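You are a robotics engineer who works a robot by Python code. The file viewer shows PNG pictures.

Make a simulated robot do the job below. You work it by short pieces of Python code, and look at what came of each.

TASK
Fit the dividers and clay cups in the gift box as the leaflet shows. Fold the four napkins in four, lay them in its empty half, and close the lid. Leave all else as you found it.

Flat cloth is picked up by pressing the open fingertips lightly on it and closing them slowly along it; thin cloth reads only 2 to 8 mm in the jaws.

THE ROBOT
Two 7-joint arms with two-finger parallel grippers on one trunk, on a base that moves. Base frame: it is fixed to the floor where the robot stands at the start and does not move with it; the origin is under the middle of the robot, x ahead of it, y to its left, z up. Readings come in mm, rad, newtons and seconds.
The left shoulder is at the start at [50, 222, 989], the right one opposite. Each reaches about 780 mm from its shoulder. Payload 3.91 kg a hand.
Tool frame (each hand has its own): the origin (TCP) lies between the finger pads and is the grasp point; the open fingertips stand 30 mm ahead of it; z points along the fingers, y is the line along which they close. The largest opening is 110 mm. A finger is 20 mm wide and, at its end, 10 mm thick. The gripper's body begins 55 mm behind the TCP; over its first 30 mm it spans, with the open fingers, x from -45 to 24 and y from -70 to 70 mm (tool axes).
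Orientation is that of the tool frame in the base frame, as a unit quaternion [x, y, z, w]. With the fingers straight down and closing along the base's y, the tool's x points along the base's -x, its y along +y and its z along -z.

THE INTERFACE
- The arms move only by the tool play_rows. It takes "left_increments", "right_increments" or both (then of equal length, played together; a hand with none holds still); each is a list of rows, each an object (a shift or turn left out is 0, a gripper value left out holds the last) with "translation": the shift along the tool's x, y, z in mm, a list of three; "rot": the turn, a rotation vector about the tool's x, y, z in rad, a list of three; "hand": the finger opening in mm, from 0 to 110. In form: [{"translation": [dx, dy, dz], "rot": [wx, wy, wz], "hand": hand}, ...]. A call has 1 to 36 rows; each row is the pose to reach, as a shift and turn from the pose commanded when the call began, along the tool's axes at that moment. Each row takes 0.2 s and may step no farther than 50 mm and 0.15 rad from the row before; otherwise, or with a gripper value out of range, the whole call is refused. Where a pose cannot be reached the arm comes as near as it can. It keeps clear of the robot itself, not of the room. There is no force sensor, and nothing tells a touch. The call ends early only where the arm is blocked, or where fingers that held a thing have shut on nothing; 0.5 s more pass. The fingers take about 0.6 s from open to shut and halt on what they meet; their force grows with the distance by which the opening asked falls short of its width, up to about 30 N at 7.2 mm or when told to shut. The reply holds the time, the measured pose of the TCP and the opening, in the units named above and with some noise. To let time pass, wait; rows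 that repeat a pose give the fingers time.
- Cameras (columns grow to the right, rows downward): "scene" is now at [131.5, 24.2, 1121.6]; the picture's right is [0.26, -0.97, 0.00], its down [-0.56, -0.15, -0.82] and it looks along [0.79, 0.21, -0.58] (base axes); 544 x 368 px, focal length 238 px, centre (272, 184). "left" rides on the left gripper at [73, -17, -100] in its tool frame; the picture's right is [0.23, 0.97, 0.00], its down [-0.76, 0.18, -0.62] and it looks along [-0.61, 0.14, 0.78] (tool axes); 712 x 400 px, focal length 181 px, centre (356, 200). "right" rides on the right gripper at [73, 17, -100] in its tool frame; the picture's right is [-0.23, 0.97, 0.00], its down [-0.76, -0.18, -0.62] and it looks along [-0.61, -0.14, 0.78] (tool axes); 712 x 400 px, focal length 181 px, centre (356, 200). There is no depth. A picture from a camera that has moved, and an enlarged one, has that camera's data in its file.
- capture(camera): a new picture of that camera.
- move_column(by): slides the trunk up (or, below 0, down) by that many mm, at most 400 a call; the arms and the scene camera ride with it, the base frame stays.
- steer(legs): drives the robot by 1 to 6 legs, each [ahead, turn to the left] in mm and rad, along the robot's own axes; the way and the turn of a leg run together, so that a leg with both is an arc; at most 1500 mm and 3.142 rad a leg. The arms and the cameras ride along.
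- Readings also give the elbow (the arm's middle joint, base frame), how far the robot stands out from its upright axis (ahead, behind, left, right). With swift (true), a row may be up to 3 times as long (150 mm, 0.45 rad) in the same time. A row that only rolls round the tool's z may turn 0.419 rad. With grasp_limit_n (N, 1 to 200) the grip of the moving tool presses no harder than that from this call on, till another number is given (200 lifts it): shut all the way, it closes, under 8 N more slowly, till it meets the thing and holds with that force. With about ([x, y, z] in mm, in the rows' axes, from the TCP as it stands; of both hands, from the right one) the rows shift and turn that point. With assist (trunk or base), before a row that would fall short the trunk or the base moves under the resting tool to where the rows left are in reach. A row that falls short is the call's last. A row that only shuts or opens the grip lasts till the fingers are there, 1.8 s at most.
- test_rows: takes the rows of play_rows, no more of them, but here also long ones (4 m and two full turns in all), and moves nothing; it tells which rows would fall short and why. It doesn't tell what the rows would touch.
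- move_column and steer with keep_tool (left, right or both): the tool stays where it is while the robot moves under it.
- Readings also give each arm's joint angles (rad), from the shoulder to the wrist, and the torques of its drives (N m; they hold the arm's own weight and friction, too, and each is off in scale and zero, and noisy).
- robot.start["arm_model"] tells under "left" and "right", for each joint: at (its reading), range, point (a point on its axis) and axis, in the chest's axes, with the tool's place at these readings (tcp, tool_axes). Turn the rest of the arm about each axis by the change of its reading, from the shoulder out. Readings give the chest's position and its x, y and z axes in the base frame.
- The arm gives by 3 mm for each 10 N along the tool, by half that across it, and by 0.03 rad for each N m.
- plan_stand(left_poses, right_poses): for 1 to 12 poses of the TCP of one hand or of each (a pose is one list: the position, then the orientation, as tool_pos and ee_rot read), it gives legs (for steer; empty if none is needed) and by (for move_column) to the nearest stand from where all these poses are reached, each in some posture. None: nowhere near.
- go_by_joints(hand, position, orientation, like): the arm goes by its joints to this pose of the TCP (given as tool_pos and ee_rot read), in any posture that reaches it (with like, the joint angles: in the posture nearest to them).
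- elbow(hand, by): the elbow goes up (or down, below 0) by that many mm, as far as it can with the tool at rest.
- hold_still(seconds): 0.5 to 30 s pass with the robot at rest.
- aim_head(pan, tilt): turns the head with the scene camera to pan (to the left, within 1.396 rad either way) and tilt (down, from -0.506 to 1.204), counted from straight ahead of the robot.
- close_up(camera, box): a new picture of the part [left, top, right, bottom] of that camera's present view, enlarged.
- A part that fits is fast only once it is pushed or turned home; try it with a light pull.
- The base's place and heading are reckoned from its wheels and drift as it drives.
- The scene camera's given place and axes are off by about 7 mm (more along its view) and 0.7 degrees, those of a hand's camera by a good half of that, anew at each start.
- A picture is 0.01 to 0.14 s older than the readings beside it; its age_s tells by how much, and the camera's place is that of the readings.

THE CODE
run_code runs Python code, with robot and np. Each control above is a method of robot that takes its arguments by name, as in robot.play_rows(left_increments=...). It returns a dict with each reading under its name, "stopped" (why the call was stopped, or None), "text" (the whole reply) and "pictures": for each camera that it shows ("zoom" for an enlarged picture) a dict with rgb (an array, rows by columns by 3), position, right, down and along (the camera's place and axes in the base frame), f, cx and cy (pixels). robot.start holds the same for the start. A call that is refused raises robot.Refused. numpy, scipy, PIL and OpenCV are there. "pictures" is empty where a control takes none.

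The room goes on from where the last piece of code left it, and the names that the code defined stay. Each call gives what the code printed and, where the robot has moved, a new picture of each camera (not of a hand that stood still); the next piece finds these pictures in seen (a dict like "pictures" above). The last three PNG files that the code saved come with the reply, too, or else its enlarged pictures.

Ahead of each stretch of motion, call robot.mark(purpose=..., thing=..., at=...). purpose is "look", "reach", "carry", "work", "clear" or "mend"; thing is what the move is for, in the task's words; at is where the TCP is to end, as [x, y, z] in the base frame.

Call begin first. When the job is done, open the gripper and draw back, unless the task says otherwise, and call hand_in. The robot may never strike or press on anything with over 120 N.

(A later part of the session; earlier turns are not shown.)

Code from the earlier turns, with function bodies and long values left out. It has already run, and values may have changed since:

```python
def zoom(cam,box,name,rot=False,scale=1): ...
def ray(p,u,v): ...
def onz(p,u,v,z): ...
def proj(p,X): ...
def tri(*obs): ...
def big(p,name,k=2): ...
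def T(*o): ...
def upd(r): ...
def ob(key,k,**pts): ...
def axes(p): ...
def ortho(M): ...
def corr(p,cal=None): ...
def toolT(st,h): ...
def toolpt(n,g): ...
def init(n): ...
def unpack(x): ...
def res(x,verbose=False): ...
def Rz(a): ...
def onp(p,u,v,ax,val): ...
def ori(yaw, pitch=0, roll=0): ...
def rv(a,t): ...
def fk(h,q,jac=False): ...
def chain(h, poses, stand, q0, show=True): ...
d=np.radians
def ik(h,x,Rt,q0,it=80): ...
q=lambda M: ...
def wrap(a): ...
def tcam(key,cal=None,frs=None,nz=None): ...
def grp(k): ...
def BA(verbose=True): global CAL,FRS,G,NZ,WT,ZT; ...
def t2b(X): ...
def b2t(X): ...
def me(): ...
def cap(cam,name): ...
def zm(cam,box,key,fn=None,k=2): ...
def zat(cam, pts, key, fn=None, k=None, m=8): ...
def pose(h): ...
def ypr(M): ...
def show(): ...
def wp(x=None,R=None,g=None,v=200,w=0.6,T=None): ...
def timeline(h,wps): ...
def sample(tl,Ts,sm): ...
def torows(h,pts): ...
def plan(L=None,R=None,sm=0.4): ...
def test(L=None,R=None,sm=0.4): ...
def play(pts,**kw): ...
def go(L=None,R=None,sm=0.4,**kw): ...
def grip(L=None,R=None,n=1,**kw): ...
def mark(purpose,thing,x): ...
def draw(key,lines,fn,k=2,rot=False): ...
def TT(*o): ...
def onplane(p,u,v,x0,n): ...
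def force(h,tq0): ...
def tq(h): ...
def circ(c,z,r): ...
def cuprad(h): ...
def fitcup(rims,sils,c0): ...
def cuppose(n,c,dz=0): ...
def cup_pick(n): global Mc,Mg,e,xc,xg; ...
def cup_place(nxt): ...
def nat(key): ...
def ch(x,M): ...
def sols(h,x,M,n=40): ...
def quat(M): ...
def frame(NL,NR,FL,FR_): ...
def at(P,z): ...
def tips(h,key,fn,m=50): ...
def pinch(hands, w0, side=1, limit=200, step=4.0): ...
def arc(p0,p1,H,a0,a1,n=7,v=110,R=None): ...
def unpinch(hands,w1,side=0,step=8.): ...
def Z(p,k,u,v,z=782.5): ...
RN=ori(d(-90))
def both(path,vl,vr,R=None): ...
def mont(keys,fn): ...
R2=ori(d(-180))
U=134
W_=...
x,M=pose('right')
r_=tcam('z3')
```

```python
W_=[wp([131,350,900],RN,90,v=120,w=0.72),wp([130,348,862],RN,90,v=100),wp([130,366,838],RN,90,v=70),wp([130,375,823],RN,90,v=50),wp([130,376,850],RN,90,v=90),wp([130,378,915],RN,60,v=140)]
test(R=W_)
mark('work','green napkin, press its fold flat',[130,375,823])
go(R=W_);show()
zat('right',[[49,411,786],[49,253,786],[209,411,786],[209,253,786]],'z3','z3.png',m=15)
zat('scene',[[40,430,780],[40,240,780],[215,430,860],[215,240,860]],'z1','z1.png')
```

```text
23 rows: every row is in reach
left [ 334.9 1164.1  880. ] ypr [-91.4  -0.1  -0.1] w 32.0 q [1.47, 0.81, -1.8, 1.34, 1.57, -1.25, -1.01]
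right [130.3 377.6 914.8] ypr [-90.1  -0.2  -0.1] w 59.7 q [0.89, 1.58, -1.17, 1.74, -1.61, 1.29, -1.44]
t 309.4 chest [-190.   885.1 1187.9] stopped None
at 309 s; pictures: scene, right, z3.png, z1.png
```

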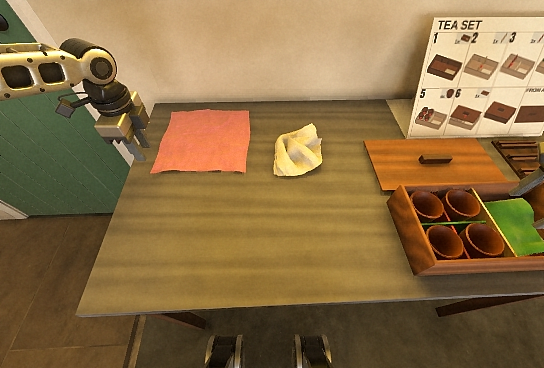

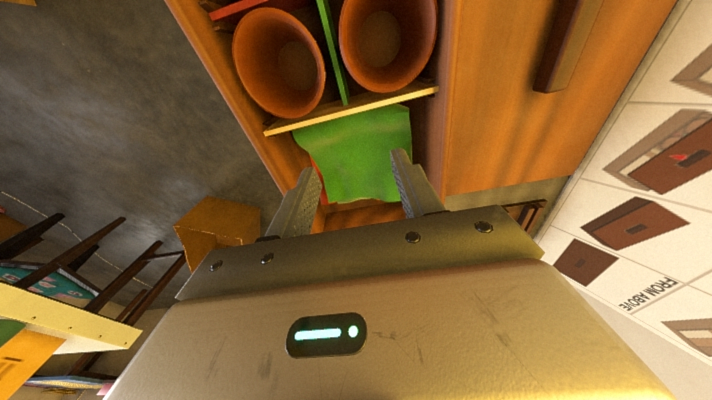

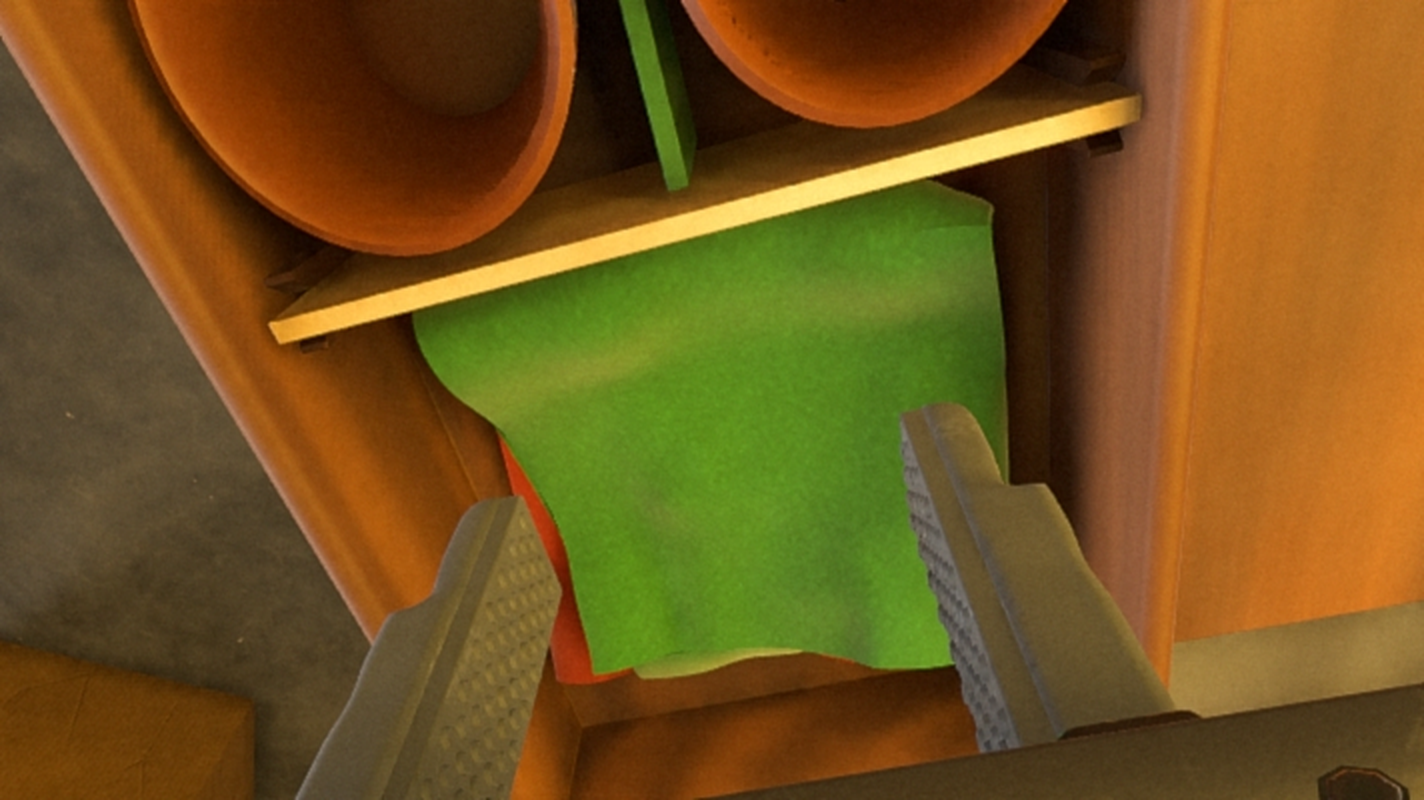

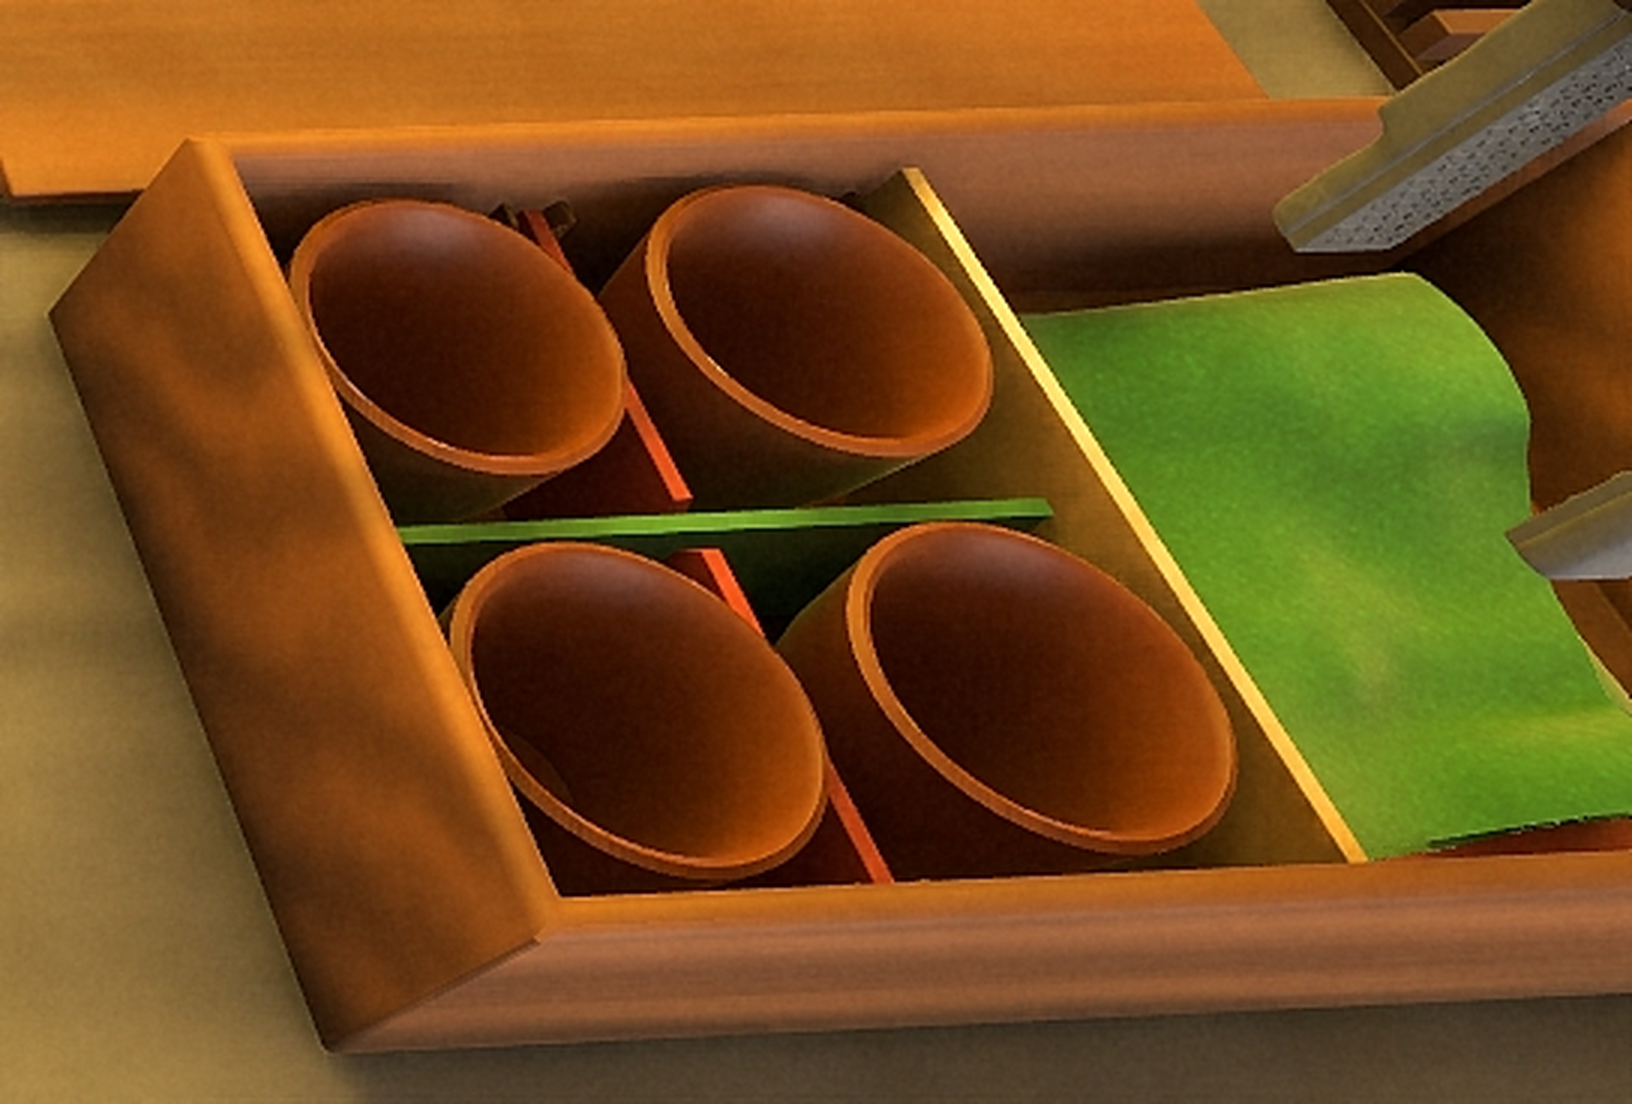

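```python
Pk=dict(NL=TT(('z2',2,169,145),('z4',3,102,790))[0],FL=TT(('z2',2,1305,411),('z4',3,273,301))[0],NR=Z(tcam('z4'),3,860,784,784),FR=Z(tcam('z4'),3,888,292,784))
print(Pk)
mark('reach','pink napkin, near corners',[343,940,809])
r=upd(robot.move_column(by=-75,keep_tool='both'));print(r['stopped']);show()
eu,ev,an=frame(Pk['NL'],Pk['NR'],Pk['FL'],Pk['FR']);print(np.degrees(an))
RG=ori(d(-90)+an)
PL=Pk['NL']+26*eu-14*ev;PR=Pk['NR']+26*eu+14*ev
xl,_=pose('left')
kw=dict(R=[wp([160,480,935],RG,32,v=220),wp(at(PR,880)+[-30,-70,0],RG,32,v=230),wp(at(PR,832),RG,32,v=130),wp(at(PR,809),RG,32,v=50)],
        L=[wp(xl,RG,32),wp(at(PL,862),RG,32),wp(at(PL,832),RG,32),wp(at(PL,809),RG,32,v=50)])
test(**kw)
```

```text
{'NL': array([ 323.7, 1174.8,  783.8]), 'FL': array([ 574. , 1168.2,  784.2]), 'NR': array([315.8, 926.1, 784. ]), 'FR': array([570.6, 919. , 784. ])}
None
left [ 334.8 1164.3  880.6] ypr [-91.4  -0.2  -0. ] w 32.0 q [1.61, 0.85, -1.78, 1.42, 1.62, -1.41, -1.0]
right [130.  377.8 915.3] ypr [-90.1  -0.2  -0.1] w 59.7 q [1.02, 1.63, -1.07, 1.78, -1.55, 1.52, -1.45]
t 311.1 chest [-190.1  885.  1112.4] stopped None
-1.2879044624823524
20 rows: every row is in reach
at 311 s; pictures: scene
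```

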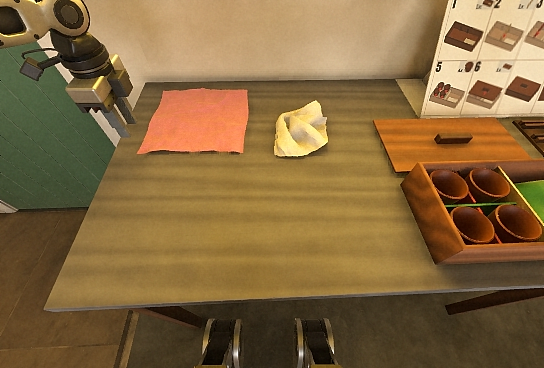

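```python
go(**kw);show()
pinch(['left','right'],32,side=1)
tips('left','z2','z2.png');tips('right','z3','z3.png')
```

```text
left off by [ 0.2 -0.3  2.4] 0.3 deg
right off by [-0.4 -0.4  2.2] 0.3 deg
left [ 349.6 1160.   811.4] ypr [-91.3  -0.1   0.2] w 32.0 q [1.46, 0.76, -1.78, 1.26, 1.58, -1.28, -1.05]
right [341.7 939.1 811.2] ypr [-91.3   0.2   0.1] w 31.6 q [1.29, -0.31, -1.39, 0.5, -1.94, 1.46, -0.79]
t 315.4 chest [-191.7  884.6 1112.9] stopped None
width 2.0 2.0 None
at 318 s; pictures: scene, right, left, z2.png, z3.png
```

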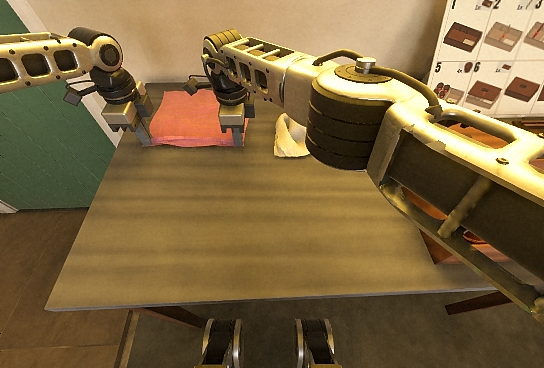

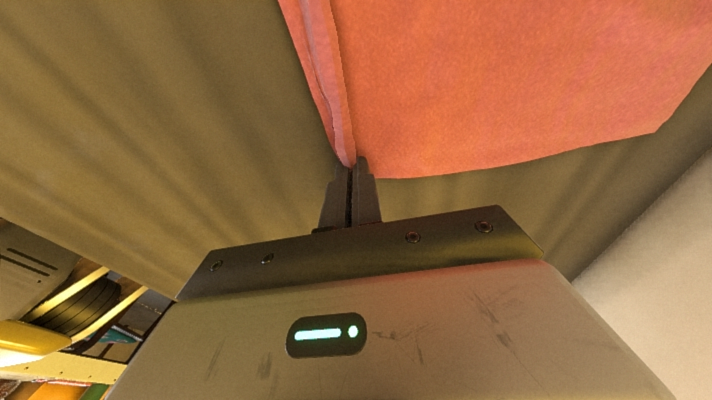

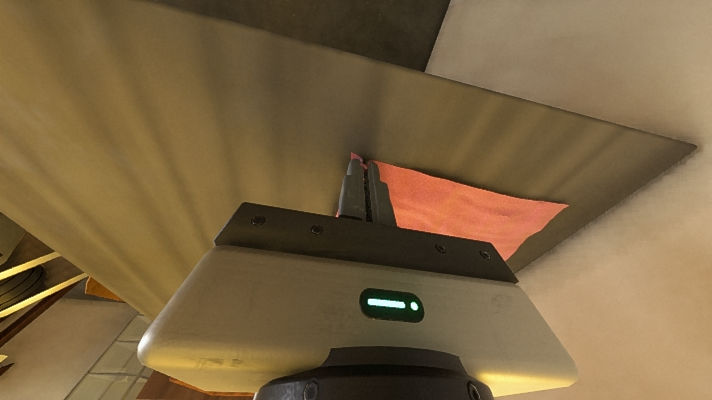

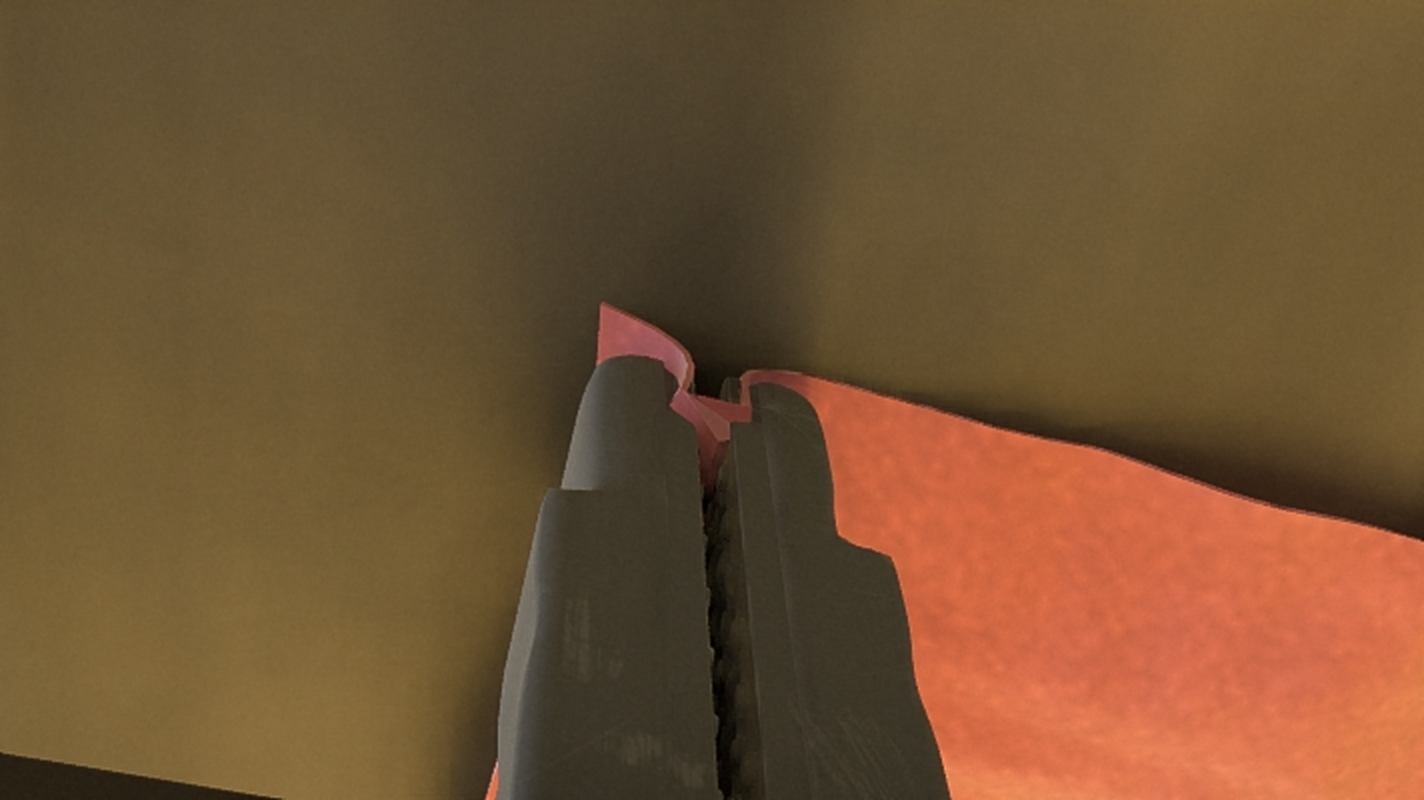

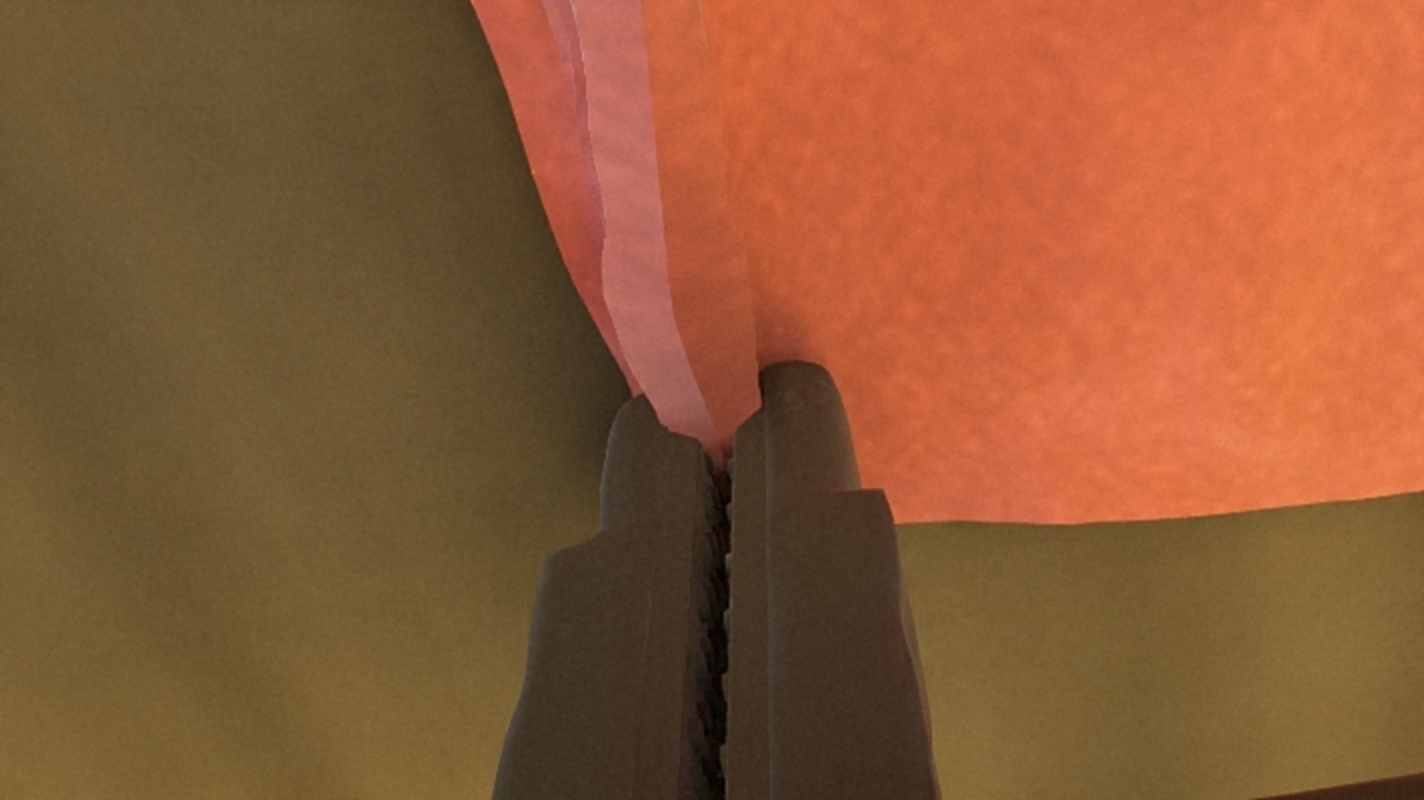

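```python
xl,_=pose('left');xr,_=pose('right');print(xl,xr)
def drag(x,dv,u1):
    return [wp([x[0]-12,x[1]-2,826],RG,v=70),wp([200,x[1]+dv*0.85,828],RG,v=150),wp([u1,x[1]+dv,826],RG,v=130)]
kw=dict(L=drag(xl,-42,88),R=drag(xr,-42,88-(xl[0]-xr[0])))
test(**kw)
mark('carry','pink napkin',[80,xr[1]-42,826])
go(**kw);show()
zat('scene',[[60,1140,780],[60,860,780],[320,1140,780],[320,860,780]],'z1','z1.png')
zat('left',[[100,1150,780],[100,1040,780],[330,1150,780],[330,1040,780]],'z2','z2.png')
zat('right',[[100,980,780],[100,860,780],[330,980,780],[330,860,780]],'z3','z3.png')
```

```text
[ 364.2 1159.2  811.4] [354.4 938.3 811.1]
14 rows: every row is in reach
left off by [-0.5  0.8 -2.5] 0.2 deg
right off by [ 1.5  1.2 -3.1] 0.7 deg
left [  87.5 1118.   823.5] ypr [-91.2   0.   -0.2] w 2.0 q [1.45, 1.26, -1.91, 2.44, 1.2, -1.31, -0.32]
right [ 79.7 897.5 822.9] ypr [-91.6   0.3  -0.5] w 2.0 q [1.29, 0.18, -1.69, 2.02, -1.88, 1.54, 0.27]
t 321.8 chest [-190.1  885.  1113.1] stopped None
at 322 s; pictures: scene, right, left, z1.png, z2.png, z3.png
```

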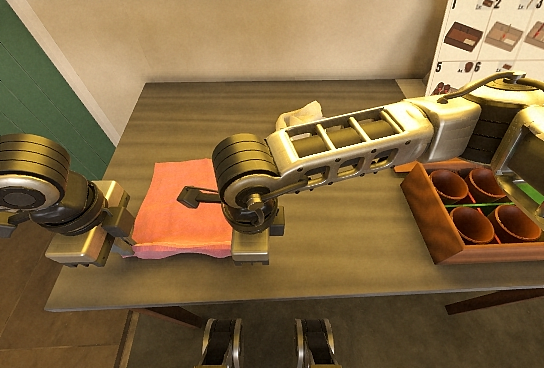

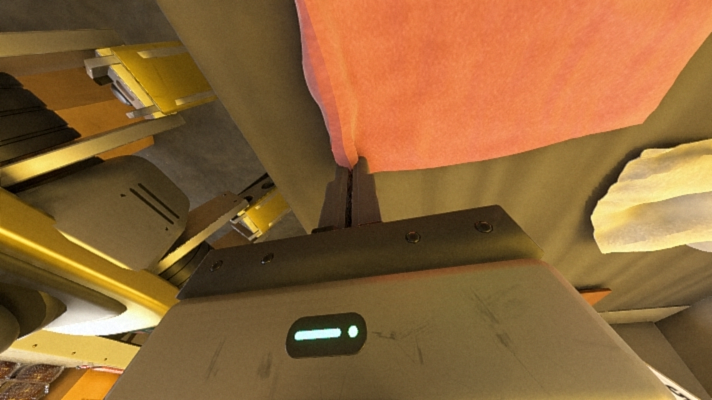

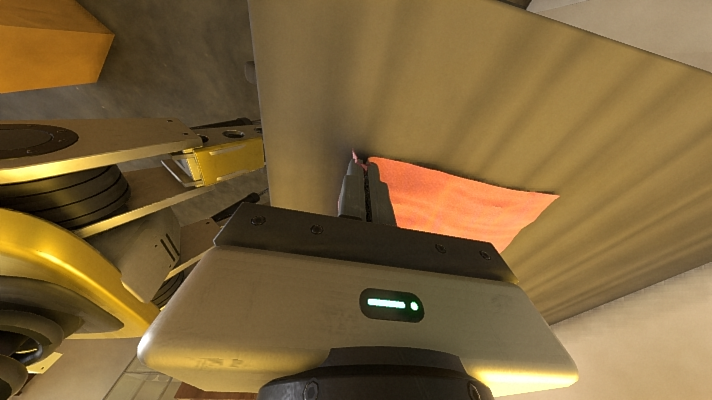

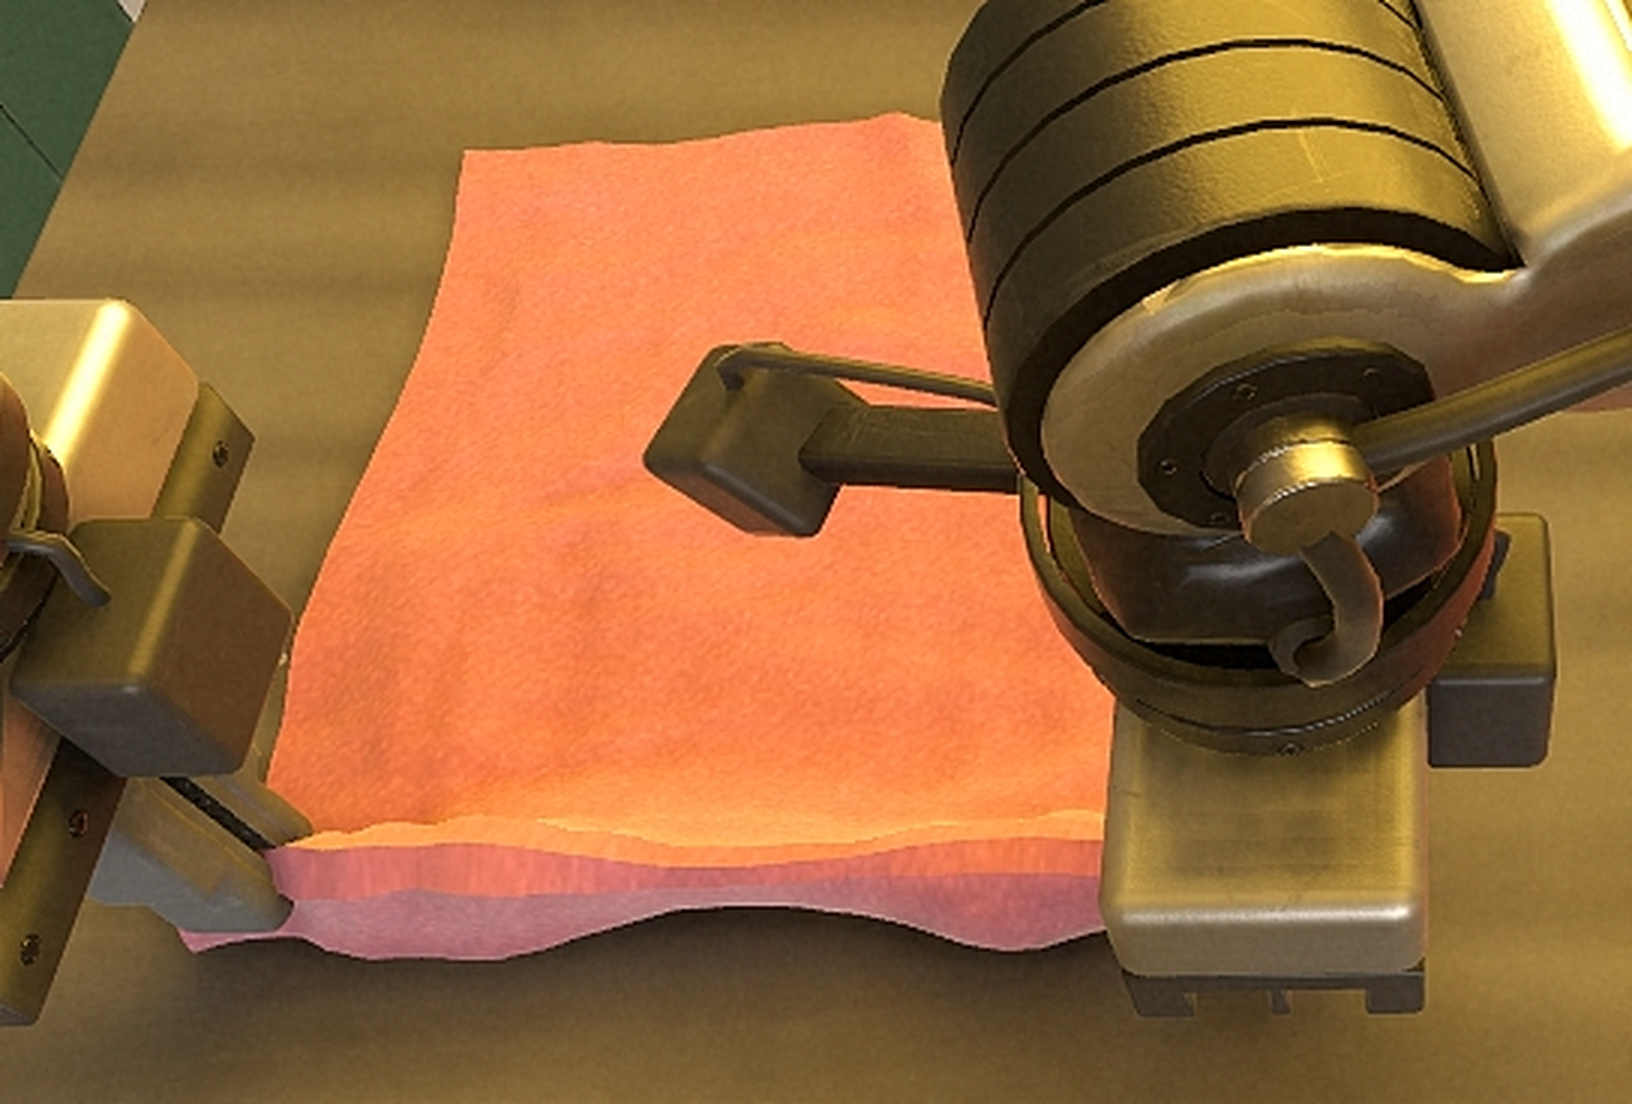

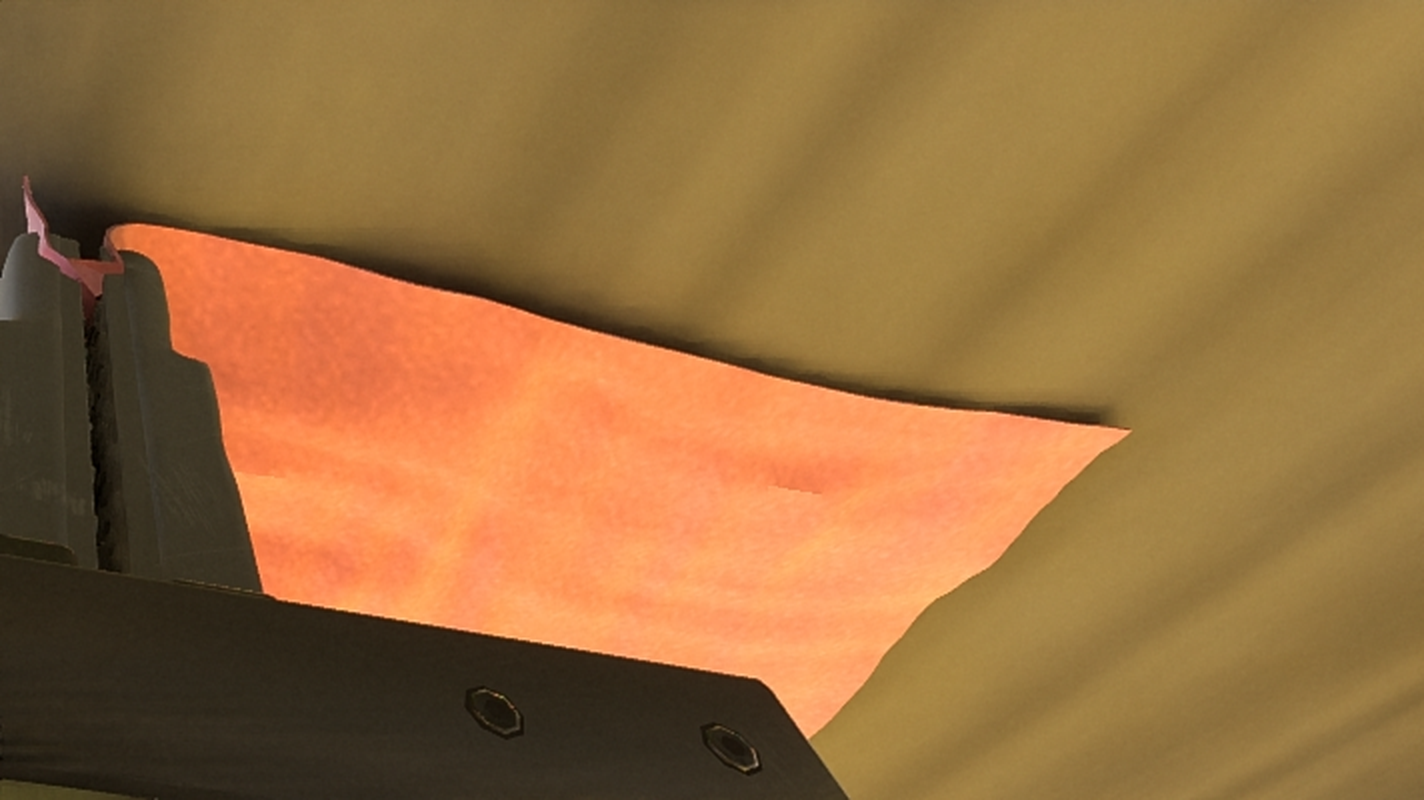

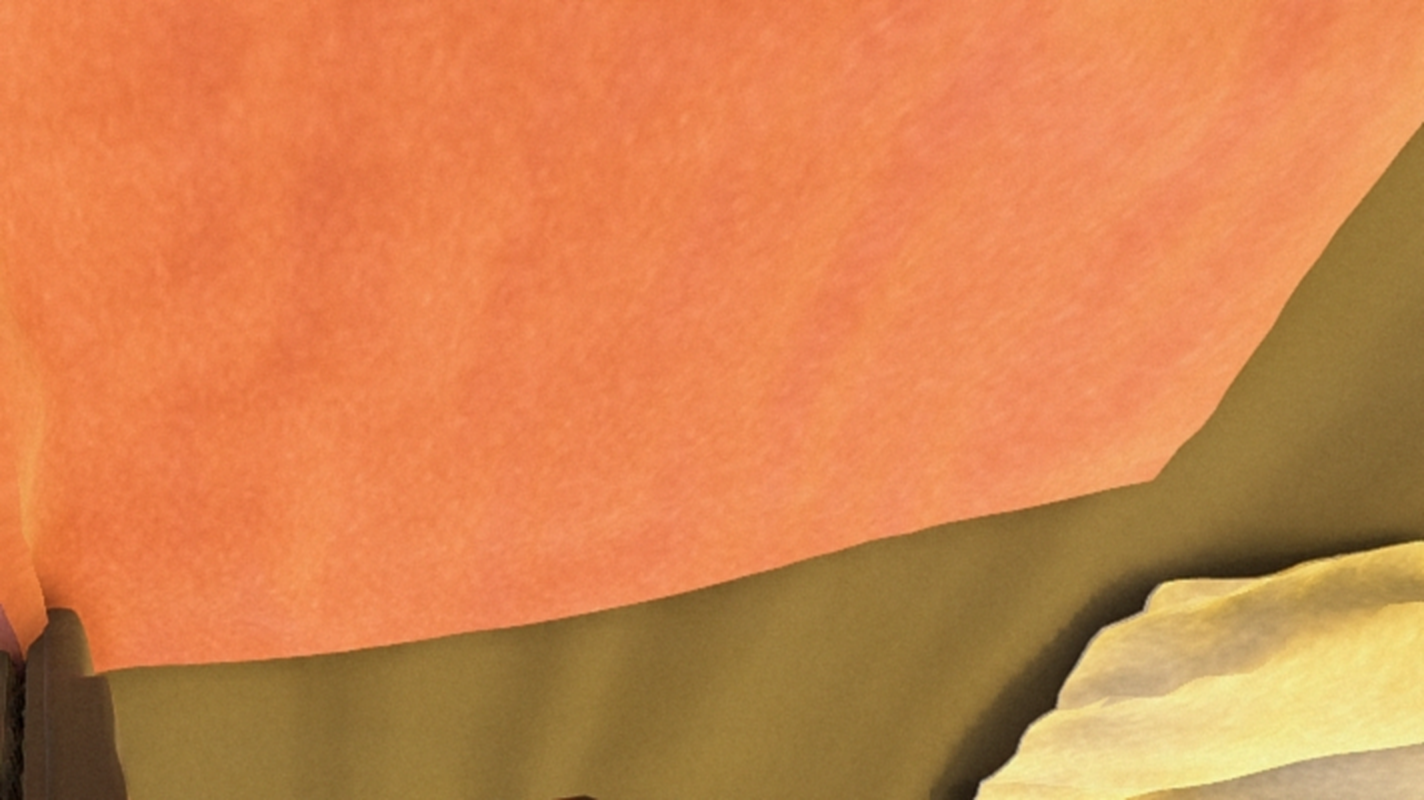

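```python
FL=TT(('z2',2,1131,430),('z1',3,464,151))[0];FRr=Z(tcam('z3'),2,1155,480,784);print(FL,FRr)
xl,_=pose('left');xr,_=pose('right')
ev=(FL-FRr)*[1,1,0];ev/=np.linalg.norm(ev);eu=np.array([ev[1],-ev[0],0]);an=np.arctan2(eu[1],eu[0]);print(np.degrees(an))
RG=ori(d(-90)+an)
EL=at(FL-41*eu-14*ev,818.5);ER=at(FRr-40*eu+14*ev,818.5);print(EL,ER,np.linalg.norm(EL-ER),np.linalg.norm(xl-xr))
assert abs(np.linalg.norm(EL-ER)-np.linalg.norm(xl-xr))<5 and abs(an)<0.06
kw=dict(L=arc(xl,EL,60,0,np.pi,R=RG),R=arc(xr,ER,60,0,np.pi,R=RG))
test(**kw)
mark('work','pink napkin, first fold',ER)
go(**kw);show()
tips('left','z2','z2.png',m=90);tips('right','z3','z3.png',m=90)
```

```text
[ 294.  1126.5  784.5] [290.2 877.3 784. ]
-0.888592967370309
[ 252.8 1113.1  818.5] [250.4 892.  818.5] 221.15169927997303 220.6208738990943
13 rows: every row is in reach
left off by [0.5 0.1 1.5] 0.4 deg
left [ 253.4 1113.1  820. ] ypr [-91.2  -0.2  -0. ] w 2.0 q [1.48, 0.92, -1.81, 1.78, 1.44, -1.28, -0.66]
right [250.7 892.4 819. ] ypr [-90.7  -0.    0. ] w 2.0 q [1.33, 0.13, -1.61, 1.39, -1.79, 1.46, -0.32]
t 324.9 chest [-190.5  885.1 1117.5] stopped None
at 325 s; pictures: scene, right, left, z2.png, z3.png
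```

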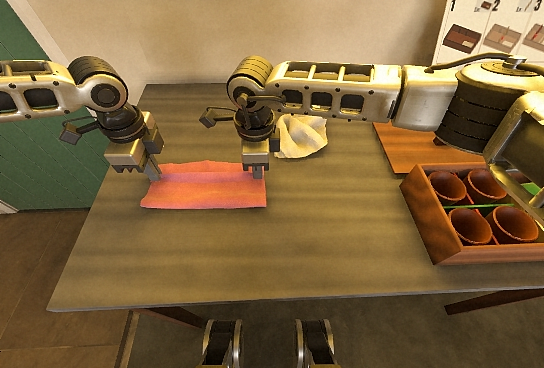

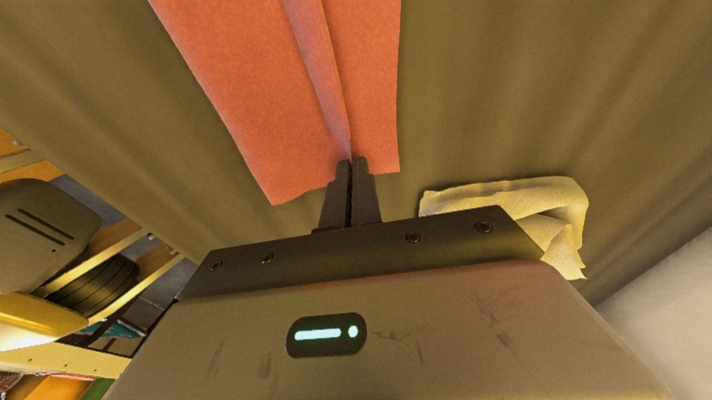

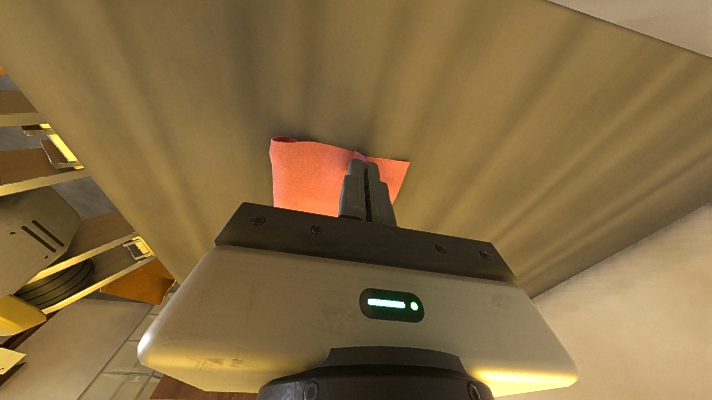

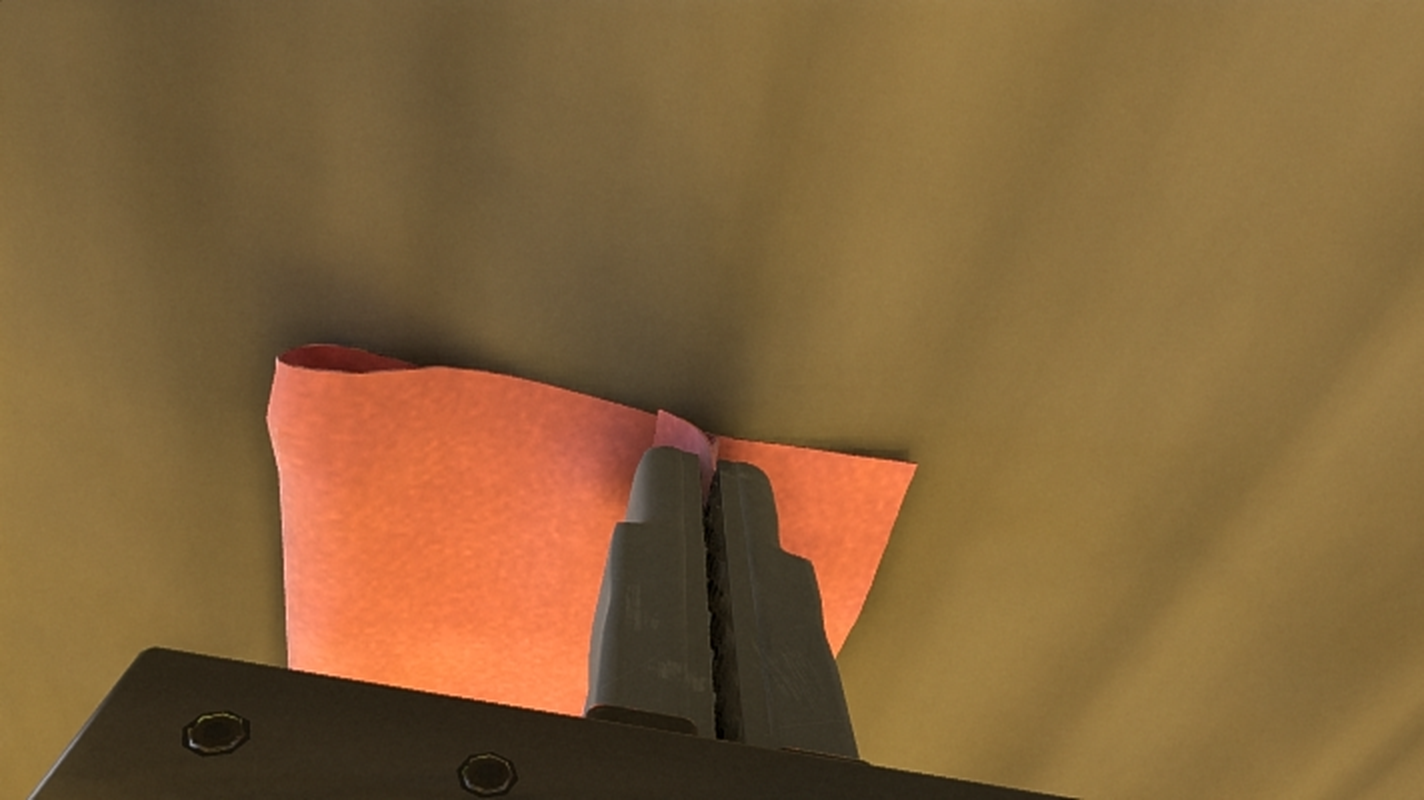

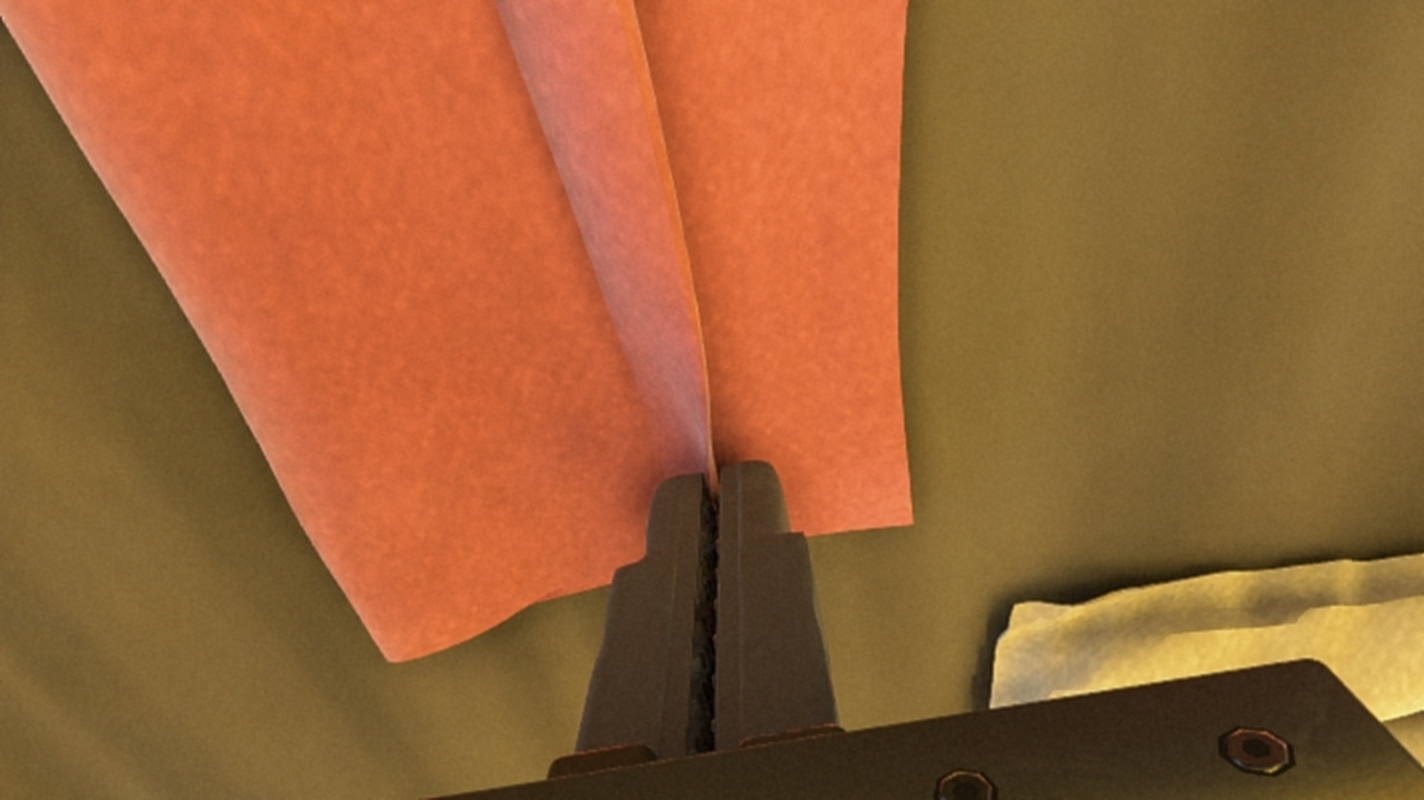

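```python
mark('clear','pink napkin, first fold',[308,892,850])
unpinch(['left','right'],42,side=0.6)
xl,_=pose('left');xr,_=pose('right');print(xl,xr)
RM=ori(d(-180)+an)
kw=dict(L=[wp(at(xl+20*eu,816.8),RG,v=70),wp(at(xl+46*eu,816.3),RG,v=70),wp(at(xl+48*eu,850),RG,v=120),wp([305,1185,885],RG,32,v=200),wp([295,1235,895],RG,32,v=220)],
        R=[wp(at(xr+20*eu,816.8),RG,v=70),wp(at(xr+46*eu,816.3),RG,v=70),wp(at(xr+48*eu,850),RG,v=120),wp([280,915,885],ori(d(-125)),60,v=200,w=0.7),wp([229,1002,862],RM,90,v=160,w=0.7)])
test(**kw)
go(**kw);show()
tips('right','z3','z3.png',m=140)
zat('scene',[[160,1140,780],[160,870,780],[305,1140,780],[305,870,780]],'z1','z1.png')
```

```text
width 41.7 42.1 None
[ 264.6 1112.4  818.2] [262.7 892.2 818.5]
18 rows: every row is in reach
left [ 295.2 1235.4  895.1] ypr [-90.7   0.3   0. ] w 32.0 q [1.6, 1.1, -1.71, 1.55, 1.59, -1.46, -1.09]
right [ 228.8 1002.3  861.1] ypr [178.9  -0.    0.1] w 90.5 q [1.36, -0.21, -1.52, 1.14, -1.79, 1.57, 1.32]
t 330.5 chest [-190.   885.1 1115.8] stopped None
at 330 s; pictures: scene, right, left, z3.png, z1.png
```

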